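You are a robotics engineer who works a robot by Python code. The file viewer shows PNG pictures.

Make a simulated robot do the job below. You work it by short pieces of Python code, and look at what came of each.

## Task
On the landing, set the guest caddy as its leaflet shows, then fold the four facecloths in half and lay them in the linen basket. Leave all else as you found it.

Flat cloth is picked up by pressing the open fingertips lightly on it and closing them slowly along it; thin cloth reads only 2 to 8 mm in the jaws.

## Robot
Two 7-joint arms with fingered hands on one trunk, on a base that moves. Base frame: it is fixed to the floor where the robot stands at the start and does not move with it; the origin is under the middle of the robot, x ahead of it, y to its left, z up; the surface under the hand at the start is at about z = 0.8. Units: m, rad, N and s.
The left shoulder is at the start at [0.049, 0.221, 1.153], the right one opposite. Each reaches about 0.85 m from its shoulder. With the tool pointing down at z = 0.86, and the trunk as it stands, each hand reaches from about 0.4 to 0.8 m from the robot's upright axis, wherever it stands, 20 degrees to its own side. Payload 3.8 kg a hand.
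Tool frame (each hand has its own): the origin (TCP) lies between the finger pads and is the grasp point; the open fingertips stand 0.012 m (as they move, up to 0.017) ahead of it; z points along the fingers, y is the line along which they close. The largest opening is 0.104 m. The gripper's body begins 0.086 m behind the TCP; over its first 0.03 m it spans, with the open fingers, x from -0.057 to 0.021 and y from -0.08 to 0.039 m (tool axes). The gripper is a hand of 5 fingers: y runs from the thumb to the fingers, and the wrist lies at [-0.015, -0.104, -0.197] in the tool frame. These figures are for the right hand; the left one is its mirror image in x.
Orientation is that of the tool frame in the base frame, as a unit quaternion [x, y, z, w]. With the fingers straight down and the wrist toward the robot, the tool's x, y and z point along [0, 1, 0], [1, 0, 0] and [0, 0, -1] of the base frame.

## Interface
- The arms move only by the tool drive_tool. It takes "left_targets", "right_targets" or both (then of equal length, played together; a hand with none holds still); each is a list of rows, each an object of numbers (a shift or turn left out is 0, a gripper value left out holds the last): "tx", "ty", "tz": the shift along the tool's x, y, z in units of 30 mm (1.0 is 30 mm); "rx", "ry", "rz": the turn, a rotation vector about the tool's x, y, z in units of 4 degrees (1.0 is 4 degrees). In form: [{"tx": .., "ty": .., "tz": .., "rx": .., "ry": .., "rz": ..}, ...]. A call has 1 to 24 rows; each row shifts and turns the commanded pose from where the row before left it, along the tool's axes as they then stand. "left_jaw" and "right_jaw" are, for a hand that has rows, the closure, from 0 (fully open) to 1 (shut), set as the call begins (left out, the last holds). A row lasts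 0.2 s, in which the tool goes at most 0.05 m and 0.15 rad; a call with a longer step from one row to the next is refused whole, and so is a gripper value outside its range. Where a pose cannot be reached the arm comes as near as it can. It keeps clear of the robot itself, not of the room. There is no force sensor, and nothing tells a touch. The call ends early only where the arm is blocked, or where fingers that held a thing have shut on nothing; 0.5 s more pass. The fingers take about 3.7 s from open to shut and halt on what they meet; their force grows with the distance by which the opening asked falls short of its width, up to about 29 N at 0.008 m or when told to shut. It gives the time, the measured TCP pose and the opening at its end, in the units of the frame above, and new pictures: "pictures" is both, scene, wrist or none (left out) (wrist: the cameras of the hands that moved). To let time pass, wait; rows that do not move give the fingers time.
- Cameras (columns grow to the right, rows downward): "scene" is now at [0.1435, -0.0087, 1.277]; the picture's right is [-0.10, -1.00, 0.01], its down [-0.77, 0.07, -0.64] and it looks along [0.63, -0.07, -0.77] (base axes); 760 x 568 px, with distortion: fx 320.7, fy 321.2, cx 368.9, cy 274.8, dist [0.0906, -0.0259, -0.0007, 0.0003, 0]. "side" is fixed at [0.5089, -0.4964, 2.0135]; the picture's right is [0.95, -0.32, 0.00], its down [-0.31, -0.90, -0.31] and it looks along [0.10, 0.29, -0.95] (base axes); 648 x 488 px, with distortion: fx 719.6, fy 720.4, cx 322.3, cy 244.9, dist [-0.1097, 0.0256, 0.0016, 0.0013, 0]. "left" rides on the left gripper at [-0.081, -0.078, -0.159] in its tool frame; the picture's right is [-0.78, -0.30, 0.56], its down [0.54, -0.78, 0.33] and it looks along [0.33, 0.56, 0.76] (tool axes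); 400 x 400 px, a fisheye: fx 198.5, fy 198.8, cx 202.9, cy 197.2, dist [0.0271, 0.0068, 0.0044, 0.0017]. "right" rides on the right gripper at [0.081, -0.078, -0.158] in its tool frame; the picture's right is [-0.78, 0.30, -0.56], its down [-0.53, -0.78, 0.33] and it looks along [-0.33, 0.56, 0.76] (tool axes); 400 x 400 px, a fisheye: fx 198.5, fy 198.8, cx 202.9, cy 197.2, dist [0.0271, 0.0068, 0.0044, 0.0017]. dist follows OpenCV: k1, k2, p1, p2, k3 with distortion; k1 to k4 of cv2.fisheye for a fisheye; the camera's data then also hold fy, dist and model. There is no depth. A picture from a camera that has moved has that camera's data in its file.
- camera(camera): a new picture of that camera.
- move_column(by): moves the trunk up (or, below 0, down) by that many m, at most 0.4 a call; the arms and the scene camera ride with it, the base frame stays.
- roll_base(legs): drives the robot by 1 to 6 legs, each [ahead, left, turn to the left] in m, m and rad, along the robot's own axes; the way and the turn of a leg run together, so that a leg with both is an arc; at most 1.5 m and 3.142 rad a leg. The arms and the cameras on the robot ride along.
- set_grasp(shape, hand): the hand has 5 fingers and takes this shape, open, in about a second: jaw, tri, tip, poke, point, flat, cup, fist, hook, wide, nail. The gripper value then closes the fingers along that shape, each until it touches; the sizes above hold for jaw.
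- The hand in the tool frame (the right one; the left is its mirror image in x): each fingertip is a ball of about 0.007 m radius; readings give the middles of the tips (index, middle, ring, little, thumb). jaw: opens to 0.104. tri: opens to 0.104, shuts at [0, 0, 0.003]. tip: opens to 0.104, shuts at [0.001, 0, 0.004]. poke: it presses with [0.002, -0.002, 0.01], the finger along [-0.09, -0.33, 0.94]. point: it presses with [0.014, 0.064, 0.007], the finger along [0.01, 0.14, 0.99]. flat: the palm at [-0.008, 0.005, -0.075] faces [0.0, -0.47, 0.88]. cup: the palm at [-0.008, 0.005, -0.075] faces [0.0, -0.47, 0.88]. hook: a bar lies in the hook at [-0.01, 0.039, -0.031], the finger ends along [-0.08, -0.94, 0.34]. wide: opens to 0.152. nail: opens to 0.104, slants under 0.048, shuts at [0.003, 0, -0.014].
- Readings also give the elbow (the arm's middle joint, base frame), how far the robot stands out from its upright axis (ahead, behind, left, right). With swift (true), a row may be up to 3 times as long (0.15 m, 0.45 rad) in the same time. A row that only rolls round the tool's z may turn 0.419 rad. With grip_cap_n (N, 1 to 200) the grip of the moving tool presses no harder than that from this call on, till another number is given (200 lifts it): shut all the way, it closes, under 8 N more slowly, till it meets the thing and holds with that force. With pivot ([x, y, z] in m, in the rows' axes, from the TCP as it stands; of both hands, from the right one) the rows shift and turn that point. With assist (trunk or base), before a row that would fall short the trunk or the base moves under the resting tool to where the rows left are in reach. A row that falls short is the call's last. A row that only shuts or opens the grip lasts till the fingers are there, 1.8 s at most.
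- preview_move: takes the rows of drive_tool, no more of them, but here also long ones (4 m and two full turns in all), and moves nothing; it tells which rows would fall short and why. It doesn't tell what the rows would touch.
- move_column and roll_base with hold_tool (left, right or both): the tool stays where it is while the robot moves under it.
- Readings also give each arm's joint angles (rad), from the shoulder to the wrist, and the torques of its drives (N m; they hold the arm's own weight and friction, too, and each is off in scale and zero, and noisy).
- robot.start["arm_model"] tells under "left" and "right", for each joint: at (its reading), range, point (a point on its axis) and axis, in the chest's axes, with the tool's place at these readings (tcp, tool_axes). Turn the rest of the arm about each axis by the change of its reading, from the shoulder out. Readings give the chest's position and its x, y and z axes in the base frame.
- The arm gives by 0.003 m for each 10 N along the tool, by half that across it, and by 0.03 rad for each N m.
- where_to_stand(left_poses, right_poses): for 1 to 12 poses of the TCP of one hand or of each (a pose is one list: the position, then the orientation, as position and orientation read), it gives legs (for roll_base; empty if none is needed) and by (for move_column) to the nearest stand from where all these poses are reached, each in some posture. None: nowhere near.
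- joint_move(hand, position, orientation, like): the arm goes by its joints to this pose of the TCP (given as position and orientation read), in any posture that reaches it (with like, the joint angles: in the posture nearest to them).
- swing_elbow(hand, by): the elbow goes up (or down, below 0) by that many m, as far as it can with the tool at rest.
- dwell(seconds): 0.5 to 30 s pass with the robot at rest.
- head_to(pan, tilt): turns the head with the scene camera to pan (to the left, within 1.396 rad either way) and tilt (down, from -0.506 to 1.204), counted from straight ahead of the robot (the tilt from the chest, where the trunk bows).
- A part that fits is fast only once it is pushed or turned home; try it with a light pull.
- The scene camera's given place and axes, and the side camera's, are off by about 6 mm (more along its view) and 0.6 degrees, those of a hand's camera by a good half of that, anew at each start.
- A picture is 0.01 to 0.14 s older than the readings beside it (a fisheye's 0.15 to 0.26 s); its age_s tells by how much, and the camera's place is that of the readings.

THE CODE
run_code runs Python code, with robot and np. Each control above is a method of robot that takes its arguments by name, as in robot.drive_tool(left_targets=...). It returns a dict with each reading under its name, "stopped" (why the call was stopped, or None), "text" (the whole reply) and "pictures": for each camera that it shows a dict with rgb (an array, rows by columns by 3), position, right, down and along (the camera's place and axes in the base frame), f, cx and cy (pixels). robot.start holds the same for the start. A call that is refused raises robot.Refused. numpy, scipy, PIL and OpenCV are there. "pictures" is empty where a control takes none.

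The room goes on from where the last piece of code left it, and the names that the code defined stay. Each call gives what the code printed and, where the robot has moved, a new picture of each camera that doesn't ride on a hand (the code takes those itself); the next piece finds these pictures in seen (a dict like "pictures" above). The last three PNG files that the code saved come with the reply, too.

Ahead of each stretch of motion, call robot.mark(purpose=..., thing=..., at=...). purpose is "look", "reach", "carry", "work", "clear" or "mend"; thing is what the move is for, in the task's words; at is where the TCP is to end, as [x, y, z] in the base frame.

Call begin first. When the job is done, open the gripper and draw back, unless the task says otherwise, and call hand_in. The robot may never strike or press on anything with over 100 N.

Request:
begin()

```text
The code runs in /workdir/runs/start0.
clock: 0.0
left_position: [0.481, 0.1343, 0.9313]
left_orientation: [0.708, 0.706, -0.005, 0.001]
left_grip_width: 0.1036
left_shape: jaw
left_fingertips: [[-0.0053, 0.0583, 0.0031], [0.0118, 0.0583, 0.0036], [0.0284, 0.0599, -0.0001], [0.0431, 0.0567, -0.0189], [0.0005, -0.0597, 0.0017]]
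left_joint angles: [0.805, 0.703, -0.681, 2.194, 0.559, -1.698, 0.89]
left_joint torques: [10.33, 2.18, 5.49, 2.65, -0.59, 0.48, 0.11]
left_elbow: [0.212, 0.396, 0.983]
right_position: [0.418, -0.2728, 0.9527]
right_orientation: [0.706, 0.708, 0.003, 0.003]
right_grip_width: 0.1036
right_shape: jaw
right_fingertips: [[0.0065, 0.0581, 0.0029], [-0.0106, 0.0582, 0.0041], [-0.0277, 0.0594, -0.0002], [-0.0434, 0.0573, -0.0184], [-0.0002, -0.0589, 0.0015]]
right_joint angles: [-0.133, 1.484, 0.274, 2.438, 1.016, -1.211, 0.916]
right_joint torques: [5.5, 6.76, 9.17, 0.46, -0.58, 0.38, 0.07]
right_elbow: [0.0721, -0.5131, 1.128]
trunk travel left (down, up): [-0.23, 0.226]
robot x, y, heading: [-0.0018, -0.0001, 0.0]
stands out: [0.56, 0.32, 0.47, 0.58]
chest position: [0.0093, -0.0001, 1.158]
chest axes: [[0.9909, 0.0, -0.1347], [0.0, 1.0, 0.0], [0.1347, 0.0, 0.9909]]
head pan, tilt: [-0.098, 0.747]
at 0 s; pictures: scene, side
```

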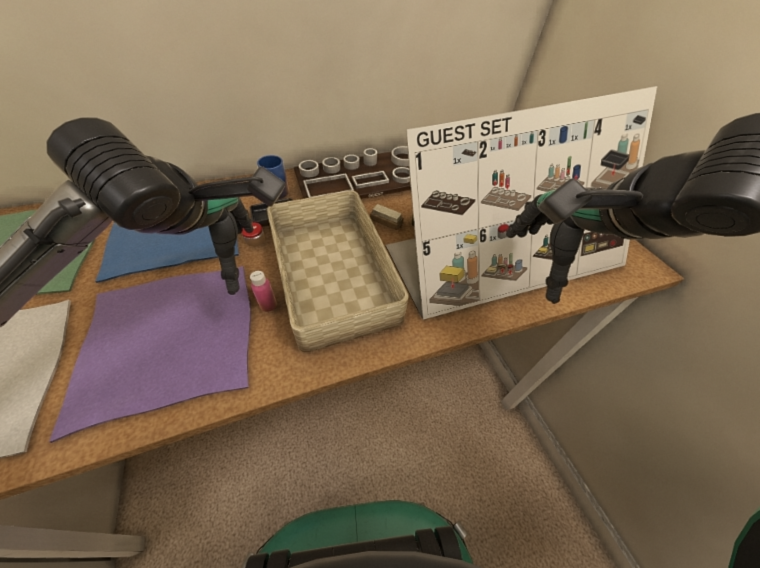

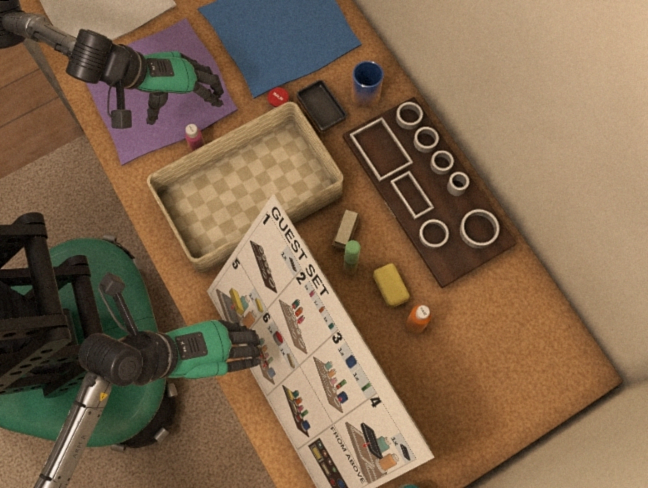

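```python
import numpy as np, cv2, json, os
from PIL import Image
print(robot.start.keys())
S=robot.start['pictures']
for k,v in S.items():
    print(k, {a:(b if a!='rgb' else b.shape) for a,b in v.items()})
def save(name,rgb,box=None,s=1):
    im=Image.fromarray(np.asarray(rgb).astype(np.uint8))
    if box: im=im.crop(box)
    if s!=1: im=im.resize((int(im.width*s),int(im.height*s)),Image.LANCZOS)
    im.save(name)
save('a.png',S['scene']['rgb'],(400,80,670,330),4)
r=robot.camera(camera='right'); R0=r['pictures']['right']
l=robot.camera(camera='left'); L0=l['pictures']['left']
save('b.png',R0['rgb'],None,2.5)
save('c.png',L0['rgb'],None,2.5)
print(robot.start['arm_model'])
print(r['text'])
print([m for m in dir(robot) if not m.startswith('_')])
```

```text
dict_keys(['stopped', 'text', 'clock', 'left_position', 'left_orientation', 'left_grip_width', 'left_shape', 'left_fingertips', 'left_joint angles', 'left_joint torques', 'left_elbow', 'right_position', 'right_orientation', 'right_grip_width', 'right_shape', 'right_fingertips', 'right_joint angles', 'right_joint torques', 'right_elbow', 'trunk travel left (down, up)', 'robot x, y, heading', 'stands out', 'chest position', 'chest axes', 'head pan, tilt', 'pictures', 'arm_model'])
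scene {'position': array([ 0.1435, -0.0087,  1.277 ]), 'right': array([-0.0973, -0.9952,  0.0132]), 'down': array([-0.7687,  0.0667, -0.6361]), 'along': array([ 0.6322, -0.072 , -0.7715]), 'f': 320.7, 'cx': 368.9, 'cy': 274.8, 'fy': 321.2, 'dist': array([ 0.0906, -0.0259, -0.0007,  0.0003,  0.    ]), 'model': 'radial', 'age_s': 0.033, 'rgb': (568, 760, 3)}
right {'position': array([ 0.3383, -0.1934,  1.112 ]), 'right': array([ 0.294 , -0.7751,  0.5593]), 'down': array([-0.772 , -0.5376, -0.3392]), 'along': array([ 0.5637, -0.332 , -0.7563]), 'f': 198.5, 'cx': 202.9, 'cy': 197.2, 'fy': 198.8, 'dist': array([0.0271, 0.0068, 0.0044, 0.0017]), 'model': 'fisheye', 'age_s': 0.167, 'rgb': (400, 400, 3)}
left {'position': array([0.4013, 0.0552, 1.0919]), 'right': array([-0.3006, -0.78  , -0.5488]), 'down': array([-0.7781,  0.5333, -0.332 ]), 'along': array([ 0.5516,  0.3273, -0.7672]), 'f': 198.5, 'cx': 202.9, 'cy': 197.2, 'fy': 198.8, 'dist': array([0.0271, 0.0068, 0.0044, 0.0017]), 'model': 'fisheye', 'age_s': 0.176, 'rgb': (400, 400, 3)}
side {'position': array([ 0.5089, -0.4964,  2.0135]), 'right': array([ 0.9462, -0.3234,  0.    ]), 'down': array([-0.3077, -0.9002, -0.3083]), 'along': array([ 0.0997,  0.2917, -0.9513]), 'f': 719.6, 'cx': 322.3, 'cy': 244.9, 'fy': 720.4, 'dist': array([-0.1097,  0.0256,  0.0016,  0.0013,  0.    ]), 'model': 'radial', 'age_s': 0.037, 'rgb': (488, 648, 3)}
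{'left': {'at': [0.80425, 0.70284, -0.68085, 2.19458, 0.55763, -1.69855, 0.88959], 'range': [[-1.15192, 2.96706], [-0.40143, 2.56563], [-2.56563, 2.56563], [0.03491, 2.51327], [-2.86234, 2.86234], [-2.00713, 2.00713], [-3.00197, 3.00197]], 'point': [[0.0397, 0.1521, 0.0002], [0.0397, 0.2211, 0.0002], [0.0879, 0.2778, -0.0461], [0.2249, 0.3957, -0.1461], [0.2896, 0.3224, -0.0979], [0.3686, 0.1512, 0.0213], [0.4071, 0.1508, -0.0179]], 'axis': [[0.0, -1.0, 0.0], [0.6935, 0.0, 0.7205], [-0.5497, -0.6463, 0.5292], [-0.0747, -0.5929, -0.8018], [-0.3542, 0.7674, -0.5345], [-0.5567, -0.6323, -0.5388], [-0.7002, 0.0081, 0.7139]], 'slides': [False, False, False, False, False, False, False], 'tcp': [0.4977, 0.1343, -0.1606], 'tool_axes': [[0.0034, 1.0, -0.0081], [0.9916, -0.0023, 0.1296], [0.1296, -0.0085, -0.9915]]}, 'right': {'at': [-0.13177, 1.48388, 0.27437, 2.4384, 1.01508, -1.21161, 0.91647], 'range': [[-1.15192, 2.96706], [-0.40143, 2.56563], [-2.56563, 2.56563], [0.03491, 2.51327], [-2.86234, 2.86234], [-2.00713, 2.00713], [-3.00197, 3.00197]], 'point': [[0.0397, -0.152, 0.0002], [0.0397, -0.2211, 0.0002], [0.0387, -0.3083, -0.0073], [0.0657, -0.5127, -0.0207], [0.1559, -0.4541, -0.0027], [0.3005, -0.288, 0.0323], [0.3396, -0.2879, -0.0064]], 'axis': [[0.0, -1.0, 0.0], [-0.9914, 0.0, 0.1312], [-0.0114, -0.9962, -0.0861], [-0.1428, -0.0836, 0.9862], [0.6487, 0.7447, 0.157], [0.5597, -0.6066, 0.5646], [0.7108, 0.0012, -0.7034]], 'slides': [False, False, False, False, False, False, False], 'tcp': [0.4323, -0.2728, -0.1478], 'tool_axes': [[-0.0027, 1.0, -0.001], [0.9895, 0.0028, 0.1444], [0.1444, -0.0006, -0.9895]]}}
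taken
['Refused', 'start']
at 0 s; pictures: a.png, b.png, c.png
```

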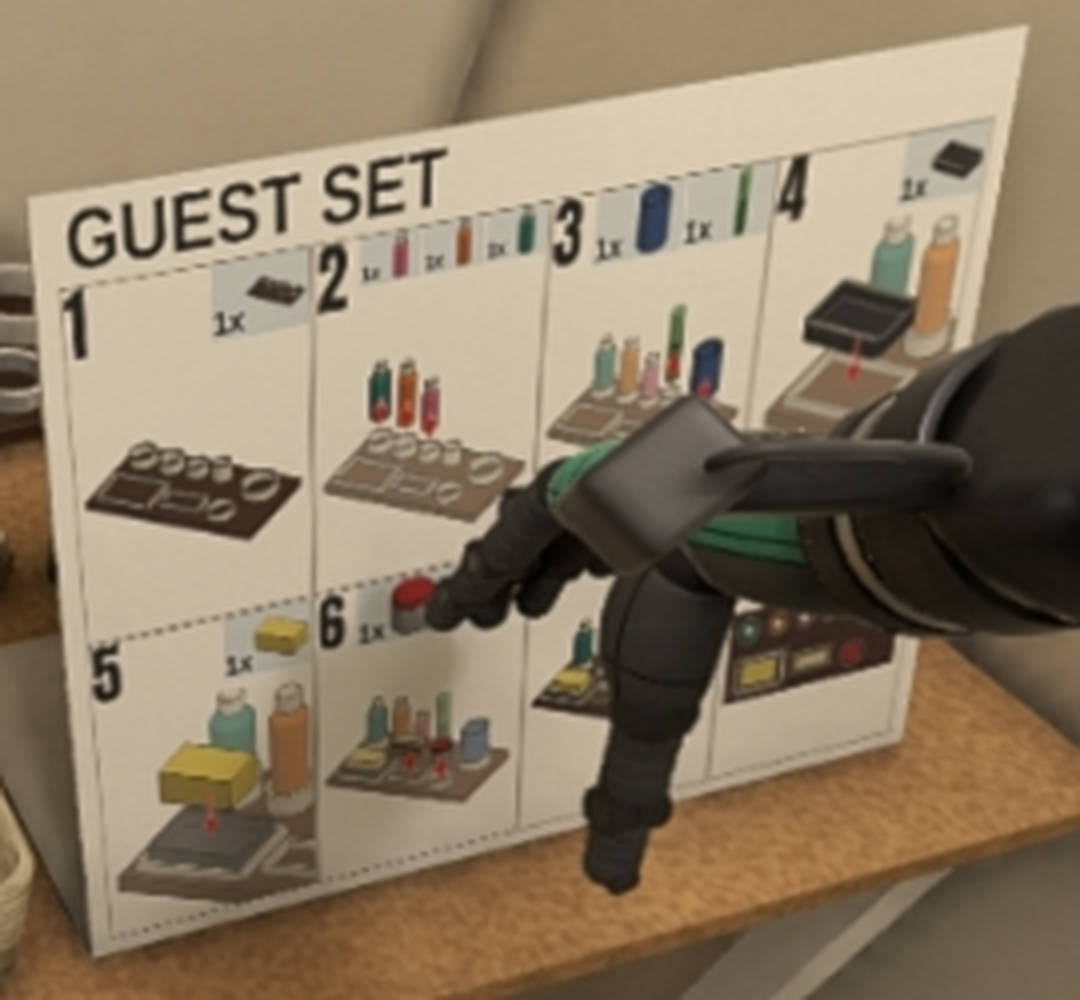

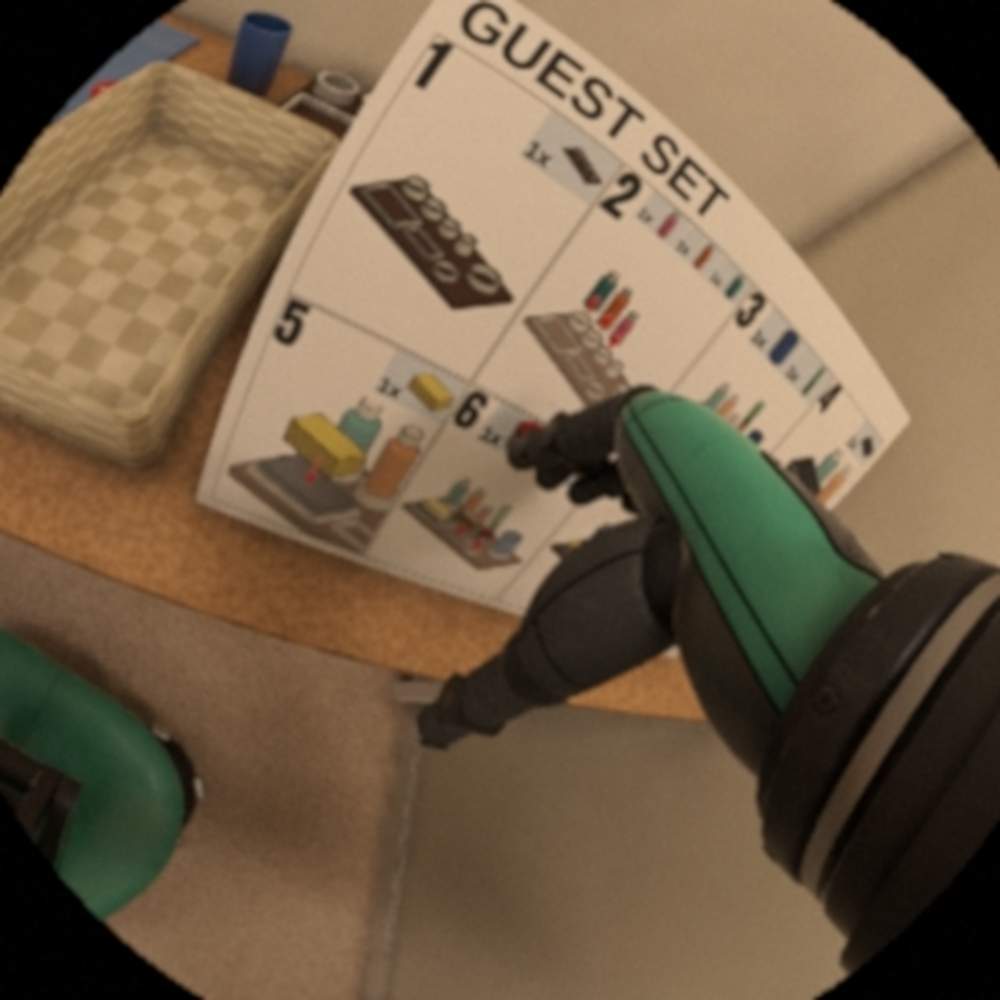

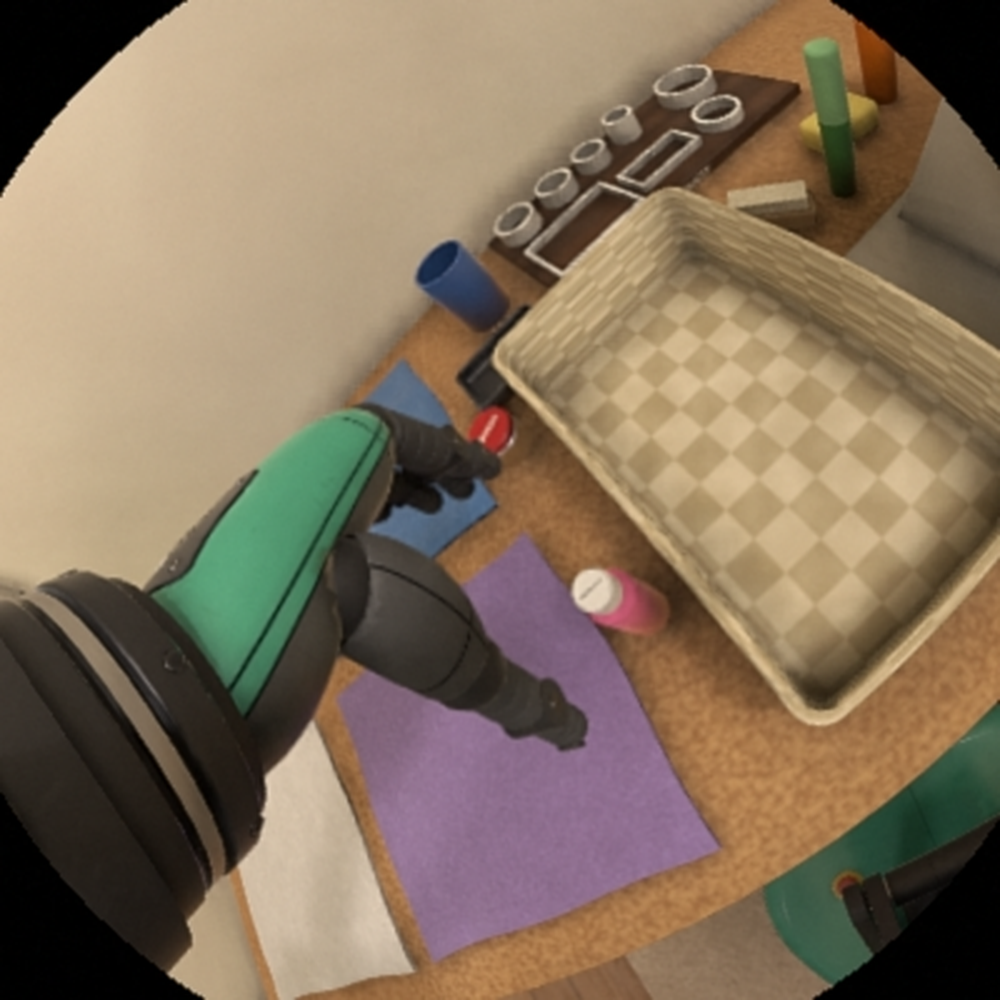

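```python
def avg(cam,n=6):
    ps=[robot.camera(camera=cam)['pictures'][cam] for _ in range(n)]
    p=dict(ps[-1]); p['rgb']=np.mean([q['rgb'].astype(float) for q in ps],axis=0)
    return p
side0=avg('side',8); scene0=avg('scene',8)
save('a.png',side0['rgb'],(250,40,550,350),4)
save('b.png',side0['rgb'],(190,180,460,488),4)
save('c.png',side0['rgb'],None,2)
```

```text
at 0 s; pictures: a.png, b.png, c.png
```

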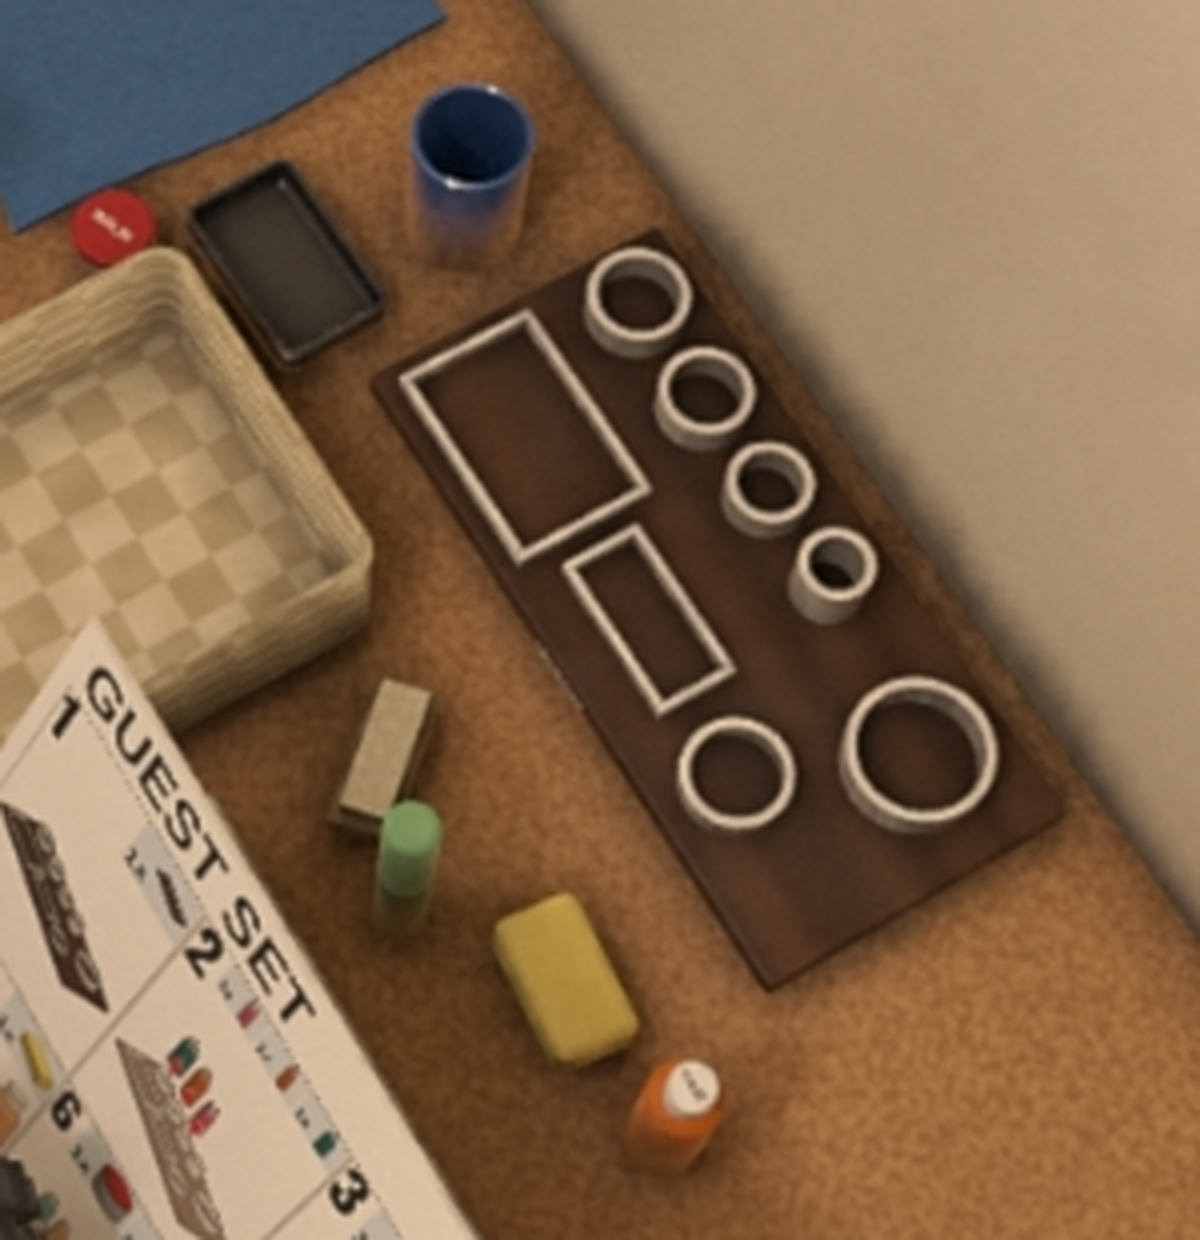

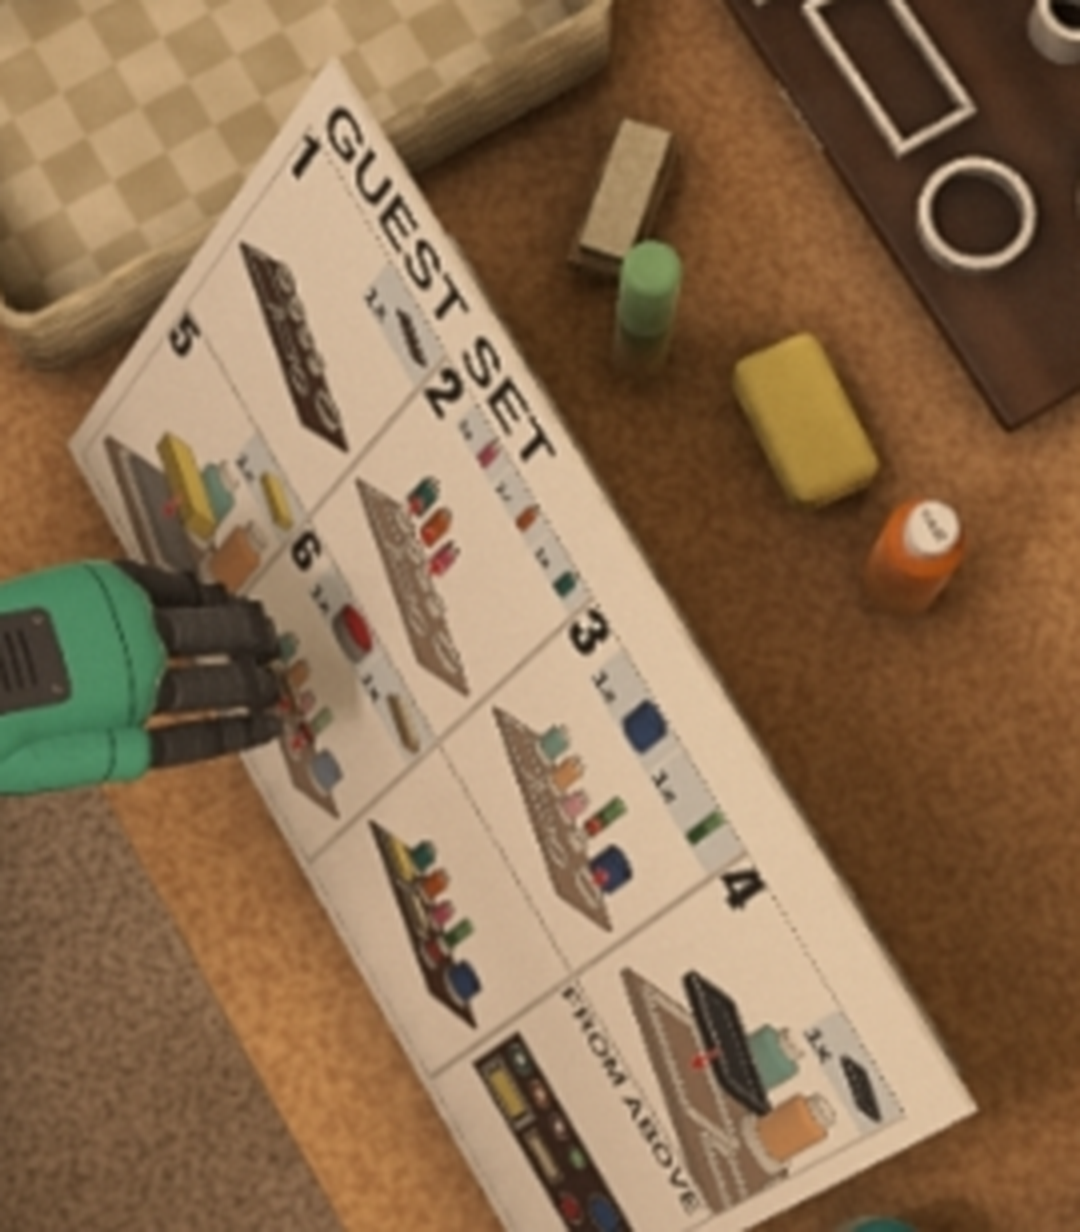

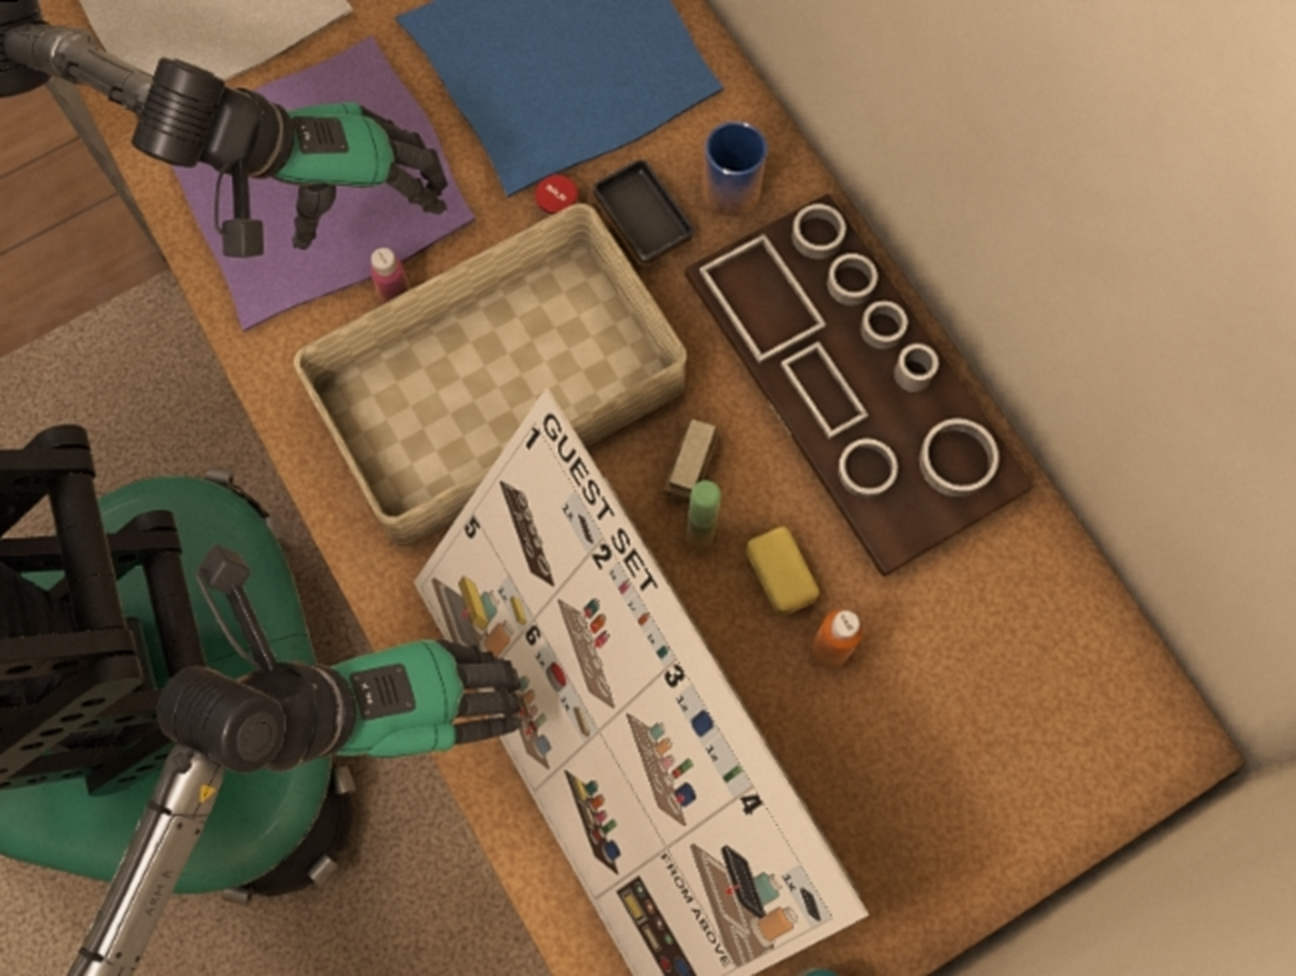

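```python
from scipy.spatial.transform import Rotation as Rot
from scipy.optimize import least_squares
np.set_printoptions(precision=4,suppress=True,linewidth=160)
def Kof(c): return np.array([[c['f'],0,c['cx']],[0,c.get('fy',c['f']),c['cy']],[0,0,1.]])
def Rof(c):
    M=np.array([c['right'],c['down'],c['along']],float).T
    U,_,V=np.linalg.svd(M); return U@V
def ray(c,uv):
    p=np.array(uv,float).reshape(-1,1,2)
    if c['model']=='fisheye': n=cv2.fisheye.undistortPoints(p,Kof(c),np.array(c['dist'],float).reshape(4,1))
    else: n=cv2.undistortPointsIter(p,Kof(c),np.array(c['dist'],float),None,None,(3,100,1e-9)) if hasattr(cv2,'undistortPointsIter') else cv2.undistortPoints(p,Kof(c),np.array(c['dist'],float))
    n=n.reshape(-1,2); d=np.c_[n,np.ones(len(n))]@Rof(c).T
    d/=np.linalg.norm(d,axis=1)[:,None]
    return d[0] if np.ndim(uv)==1 else d
def proj(c,P):
    Q=(np.atleast_2d(P)-c['position'])@Rof(c)
    if c['model']=='fisheye':
        r=np.hypot(Q[:,0],Q[:,1]); th=np.arctan2(r,Q[:,2]); k=c['dist']
        td=th*(1+k[0]*th**2+k[1]*th**4+k[2]*th**6+k[3]*th**8)
        x=td*Q[:,0]/np.maximum(r,1e-12); y=td*Q[:,1]/np.maximum(r,1e-12)
    else:
        k1,k2,p1,p2,k3=c['dist']; a=Q[:,0]/Q[:,2]; b=Q[:,1]/Q[:,2]; r2=a*a+b*b
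        f=1+k1*r2+k2*r2**2+k3*r2**3
        x=a*f+2*p1*a*b+p2*(r2+2*a*a); y=b*f+p1*(r2+2*b*b)+2*p2*a*b
    o=np.c_[c['f']*x+c['cx'],c.get('fy',c['f'])*y+c['cy']]
    return o[0] if np.ndim(P)==1 else o
def onz(c,uv,z):
    d=ray(c,uv); o=np.array(c['position'])
    return o+d*((z-o[2])/d[...,2:3])
def tri(*obs):
    A=np.zeros((3,3)); b=np.zeros(3)
    for c,uv in obs:
        d=ray(c,uv); M=np.eye(3)-np.outer(d,d); A+=M; b+=M@c['position']
    P=np.linalg.solve(A,b)
    return P,[np.round(proj(c,P)-np.array(uv),1) for c,uv in obs]
L0=avg('left',6); R0=avg('right',6)
def u(x,y,s,ox=0,oy=0): return ((x+.5)/s-.5+ox,(y+.5)/s-.5+oy)
print('purple near right',tri((side0,u(243,329,2)),(scene0,(247,387)),(L0,u(719,847,2.5))))
print('purple far right',tri((side0,u(474,218,2)),(L0,u(526,533,2.5))))
print('blue near right',tri((side0,u(508,195,2)),(L0,u(495,506,2.5))))
print('leaflet TL',tri((side0,u(335,57,4,190,180)),(scene0,u(28,198,4,400,80))))
print('leaflet TR',tri((side0,u(977,1110,4,190,180)),(scene0,u(1028,25,4,400,80)),(R0,u(910,420,2.5))))
print('leaflet BL',tri((side0,u(68,441,4,190,180)),(scene0,u(96,955,4,400,80)),(R0,u(197,499,2.5))))
print('leaflet BR',onz(scene0,u(901,741,4,400,80),0.8))
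print('pink top',tri((side0,u(384,260,2)),(scene0,(257,276)),(L0,u(594,588,2.5))))
print('green top',tri((side0,u(411,826,4,250,40)),(L0,u(820,47,2.5))))
print('cup top',tri((side0,u(472,134,4,250,40)),(L0,u(438,264,2.5)),(scene0,(269,161))))
print('balm top',tri((side0,u(113,227,4,250,40)),(L0,u(489,427,2.5))))
print('ring1',tri((side0,u(639,293,4,250,40)),(L0,u(515,218,2.5)),(scene0,(308,165))))
print('ring4',tri((side0,u(837,565,4,250,40)),(L0,u(617,114,2.5)),(scene0,(370,151))))
print('caddy corner',tri((side0,u(768,985,4,250,40)),(L0,u(799,85,2.5))))
for n,p in dict(tabFR=u(1243,763,2),tabN1=u(560,976,2),tabN2=u(100,140,2),tabF1=u(710,0,2)).items(): print(n,onz(side0,p,0.8))
print('tab near right',onz(scene0,(684,279),0.8), onz(scene0,(0,493),.8))
print('teal',onz(side0,(410,490),0.87))
save('a.png',scene0['rgb'],(200,130,440,360),5)
save('b.png',scene0['rgb'],None,2)
save('c.png',L0['rgb'],(160,0,400,200),5)
```

```text
purple near right (array([0.3349, 0.1401, 0.8083]), [array([0.6, 0.6]), array([ 2.1, -0.4]), array([-2.5,  2. ])])
purple far right (array([0.5688, 0.1765, 0.8102]), [array([0.1, 1.6]), array([-1.7,  0.2])])
blue near right (array([0.6072, 0.1944, 0.8033]), [array([0.2, 1.1]), array([-1.1,  0.2])])
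leaflet TL (array([ 0.5685, -0.1067,  1.0607]), [array([ 0.1, -1.8]), array([1.7, 1. ])])
leaflet TR (array([ 0.6546, -0.5147,  1.0673]), [array([ 1.1, -5.6]), array([ 8.8, -4.3]), array([-3.1,  1.5])])
leaflet BL (array([ 0.4232, -0.1378,  0.8109]), [array([ 1.8, -1.9]), array([ 1.4, -0.5]), array([-1.6,  2.4])])
leaflet BR [ 0.5161 -0.5444  0.8   ]
pink top (array([0.4793, 0.1253, 0.8825]), [array([0.2, 0.1]), array([ 2.5, -0.1]), array([-2.8,  2. ])])
green top (array([ 0.6671, -0.1808,  0.9276]), [array([-0. ,  0.1]), array([-0.1, -0. ])])
cup top (array([0.8115, 0.1357, 0.8772]), [array([-0.1, -0.3]), array([-2.1,  1.2]), array([2.9, 0.5])])
balm top (array([0.6473, 0.1623, 0.8356]), [array([0.2, 1.5]), array([-1.4,  0.2])])
ring1 (array([0.8667, 0.0568, 0.8322]), [array([-0.5, -0.2]), array([-2.2,  1.6]), array([ 3.2, -0.1])])
ring4 (array([ 0.8981, -0.0999,  0.8442]), [array([-0.8, -1.7]), array([-1.8,  1.3]), array([3.5, 0. ])])
caddy corner (array([ 0.8045, -0.266 ,  0.8166]), [array([-0.1,  0.1]), array([-0.1, -0. ])])
tabFR [ 1.039  -0.5194  0.8   ]
tabN1 [ 0.4377 -0.4916  0.8   ]
tabN2 [0.2438 0.3944 0.8   ]
tabF1 [0.8666 0.3479 0.8   ]
tab near right [ 0.4742 -0.6265  0.8   ] [0.244  0.4066 0.8   ]
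teal [ 0.6283 -0.5593  0.87  ]
at 0 s; pictures: a.png, b.png, c.png
```

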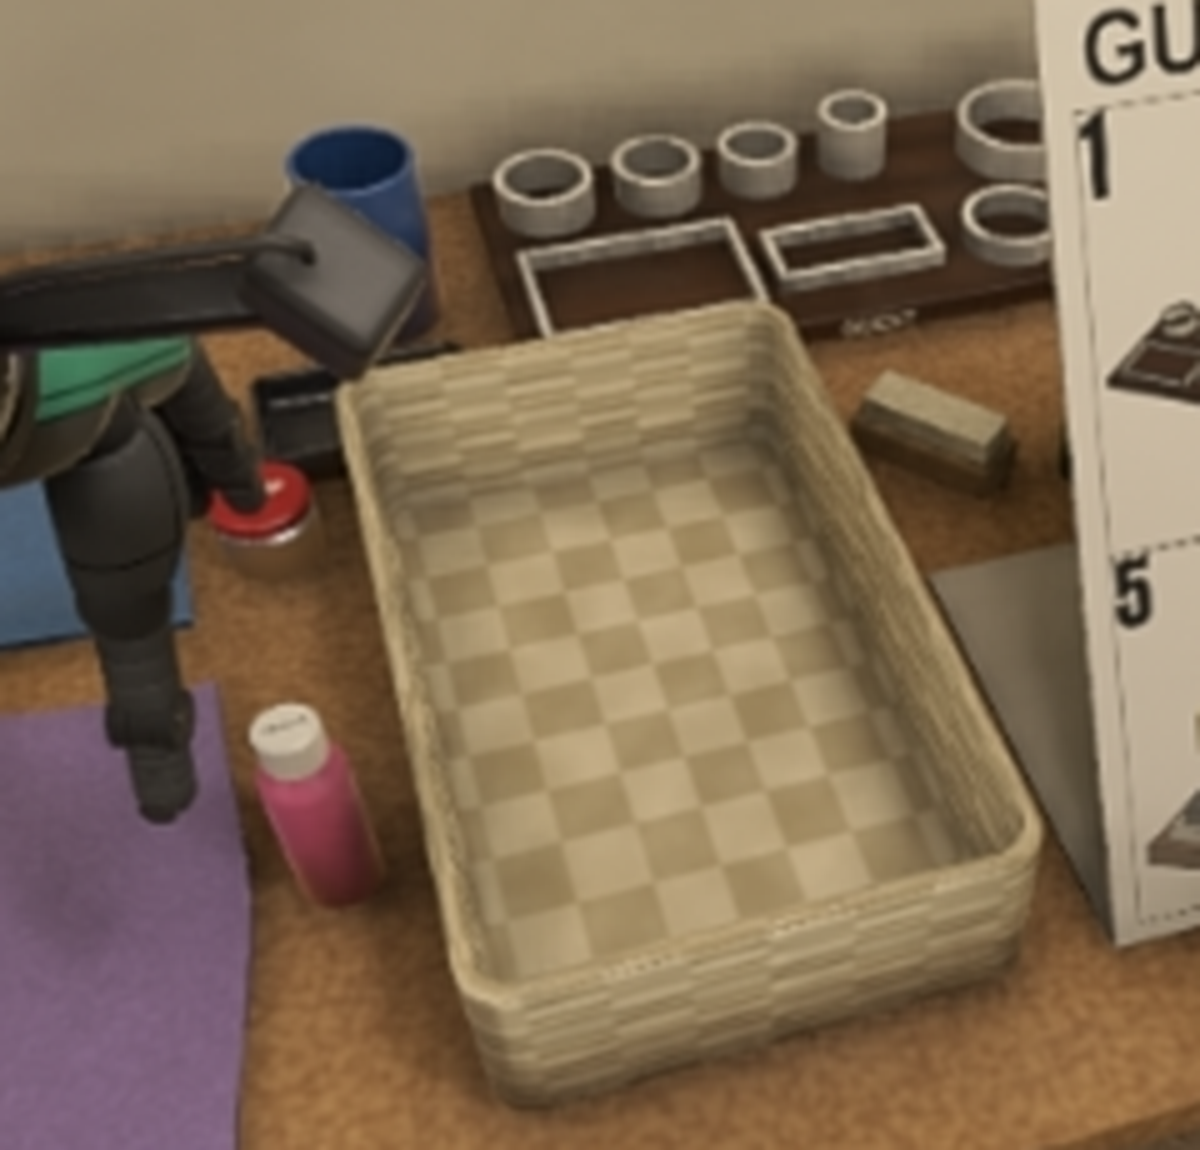

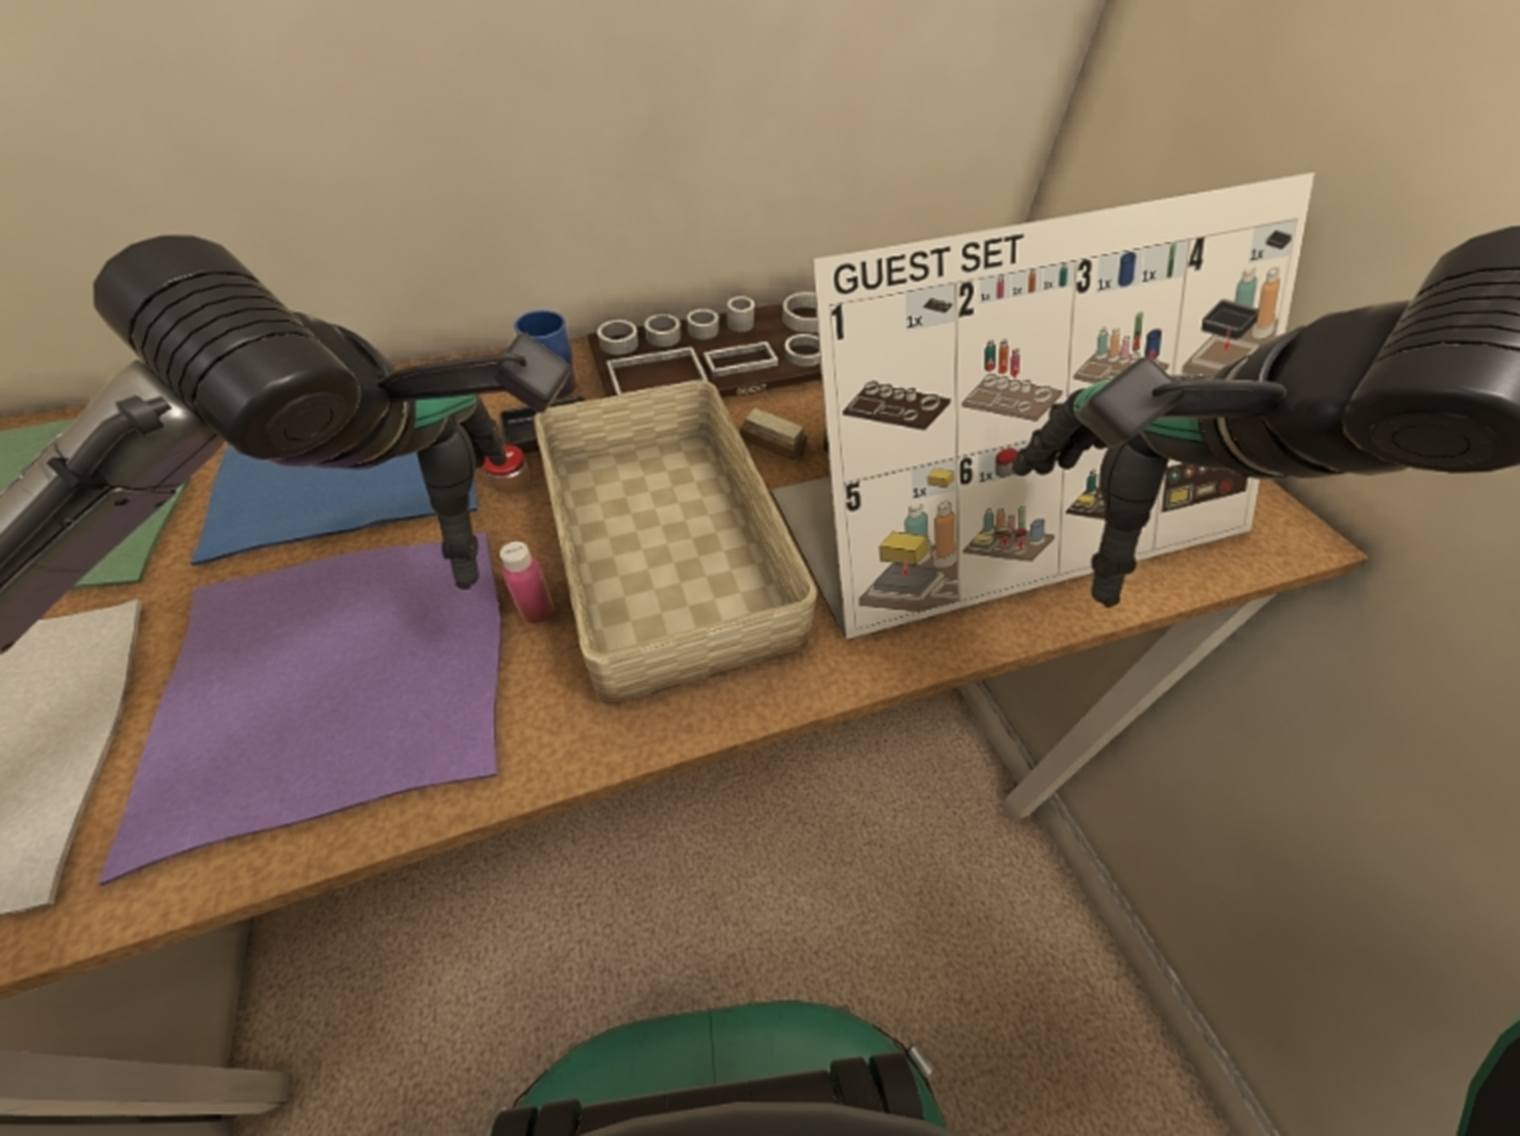

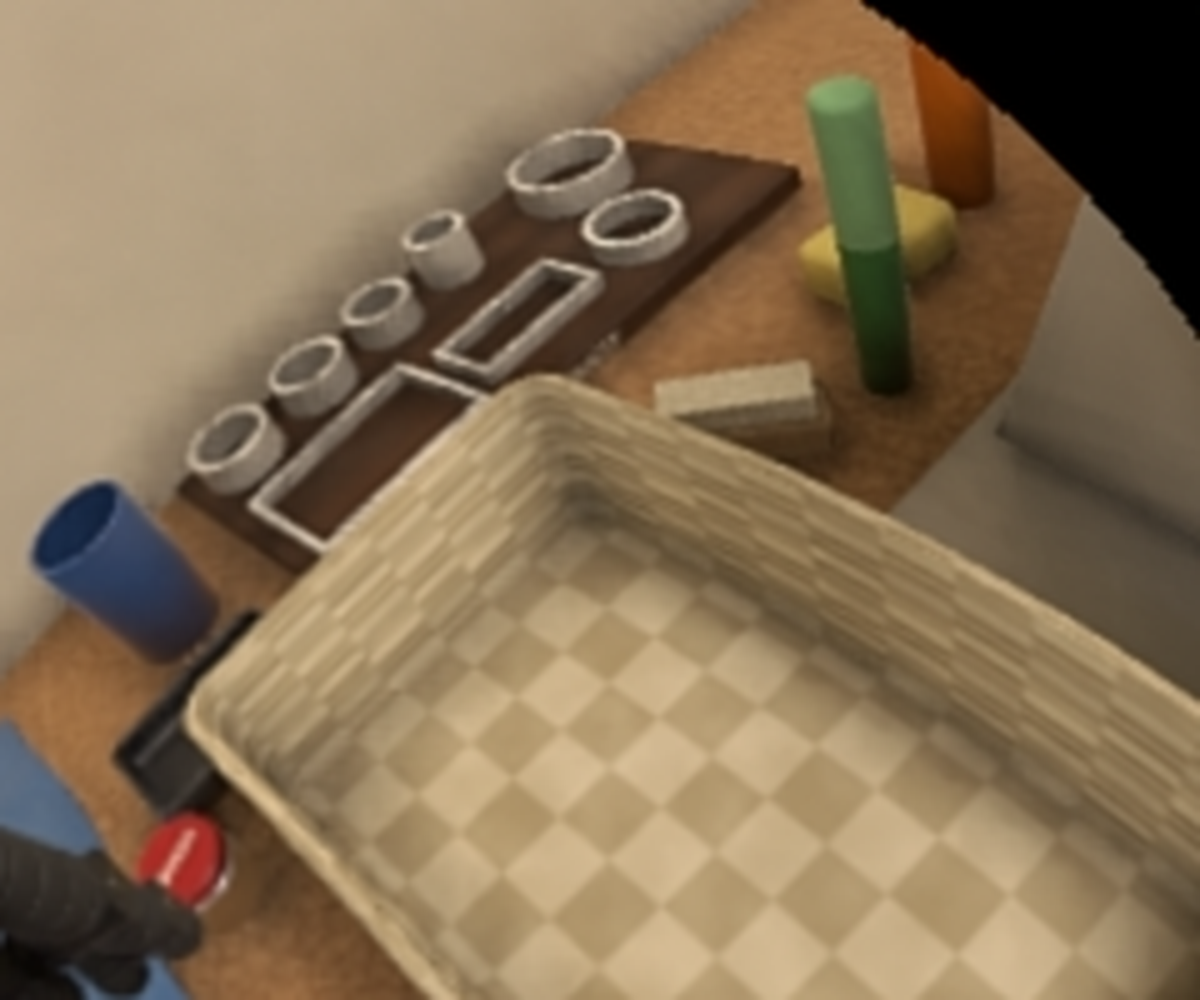

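```python
save('a.png',side0['rgb'],(0,190,220,460),4)
save('b.png',side0['rgb'],(360,420,520,488),8)
save('c.png',scene0['rgb'],(220,470,500,568),4)
TH=np.radians(12.6)
def T2B(uu,v,z): return np.array([uu*np.cos(TH)-v*np.sin(TH),uu*np.sin(TH)+v*np.cos(TH),z])
def B2T(P): 
    P=np.asarray(P); return np.stack([P[...,0]*np.cos(TH)+P[...,1]*np.sin(TH),-P[...,0]*np.sin(TH)+P[...,1]*np.cos(TH),P[...,2]],-1)
def Rtool(yaw,tilt=0,roll=0):
    # yaw (deg, base frame): heading of tool y; tilt: fingers lean toward +y ; roll about heading
    R0_=np.array([[0,1,0],[1,0,0],[0,0,-1.]]).T
    return Rot.from_euler('z',yaw,degrees=True).as_matrix()@Rot.from_euler('x',roll,degrees=True).as_matrix()@Rot.from_euler('y',-tilt,degrees=True).as_matrix()@R0_
def quat(R): return Rot.from_matrix(R).as_quat().tolist()
for tilt in (0,20,40):
  for h in ('left','right'):
    r=robot.where_to_stand(**{h+'_poses':[[0.867,0.057,0.90]+quat(Rtool(12,tilt))]})
    print(tilt,h,r['text'])
```

```text
0 left legs: [[0.225, 0.0, 0.0]]
by: -0.1
0 right legs: [[0.225, 0.075, 0.0]]
by: -0.1
20 left legs: [[0.15, 0.0, 0.0]]
by: -0.1
20 right legs: [[0.15, 0.075, 0.0]]
by: -0.1
40 left legs: [[0.075, 0.0, 0.0]]
by: -0.2
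40 right legs: [[0.15, 0.0, 0.0]]
by: -0.1
at 0 s; pictures: scene, side, a.png, b.png, c.png
```

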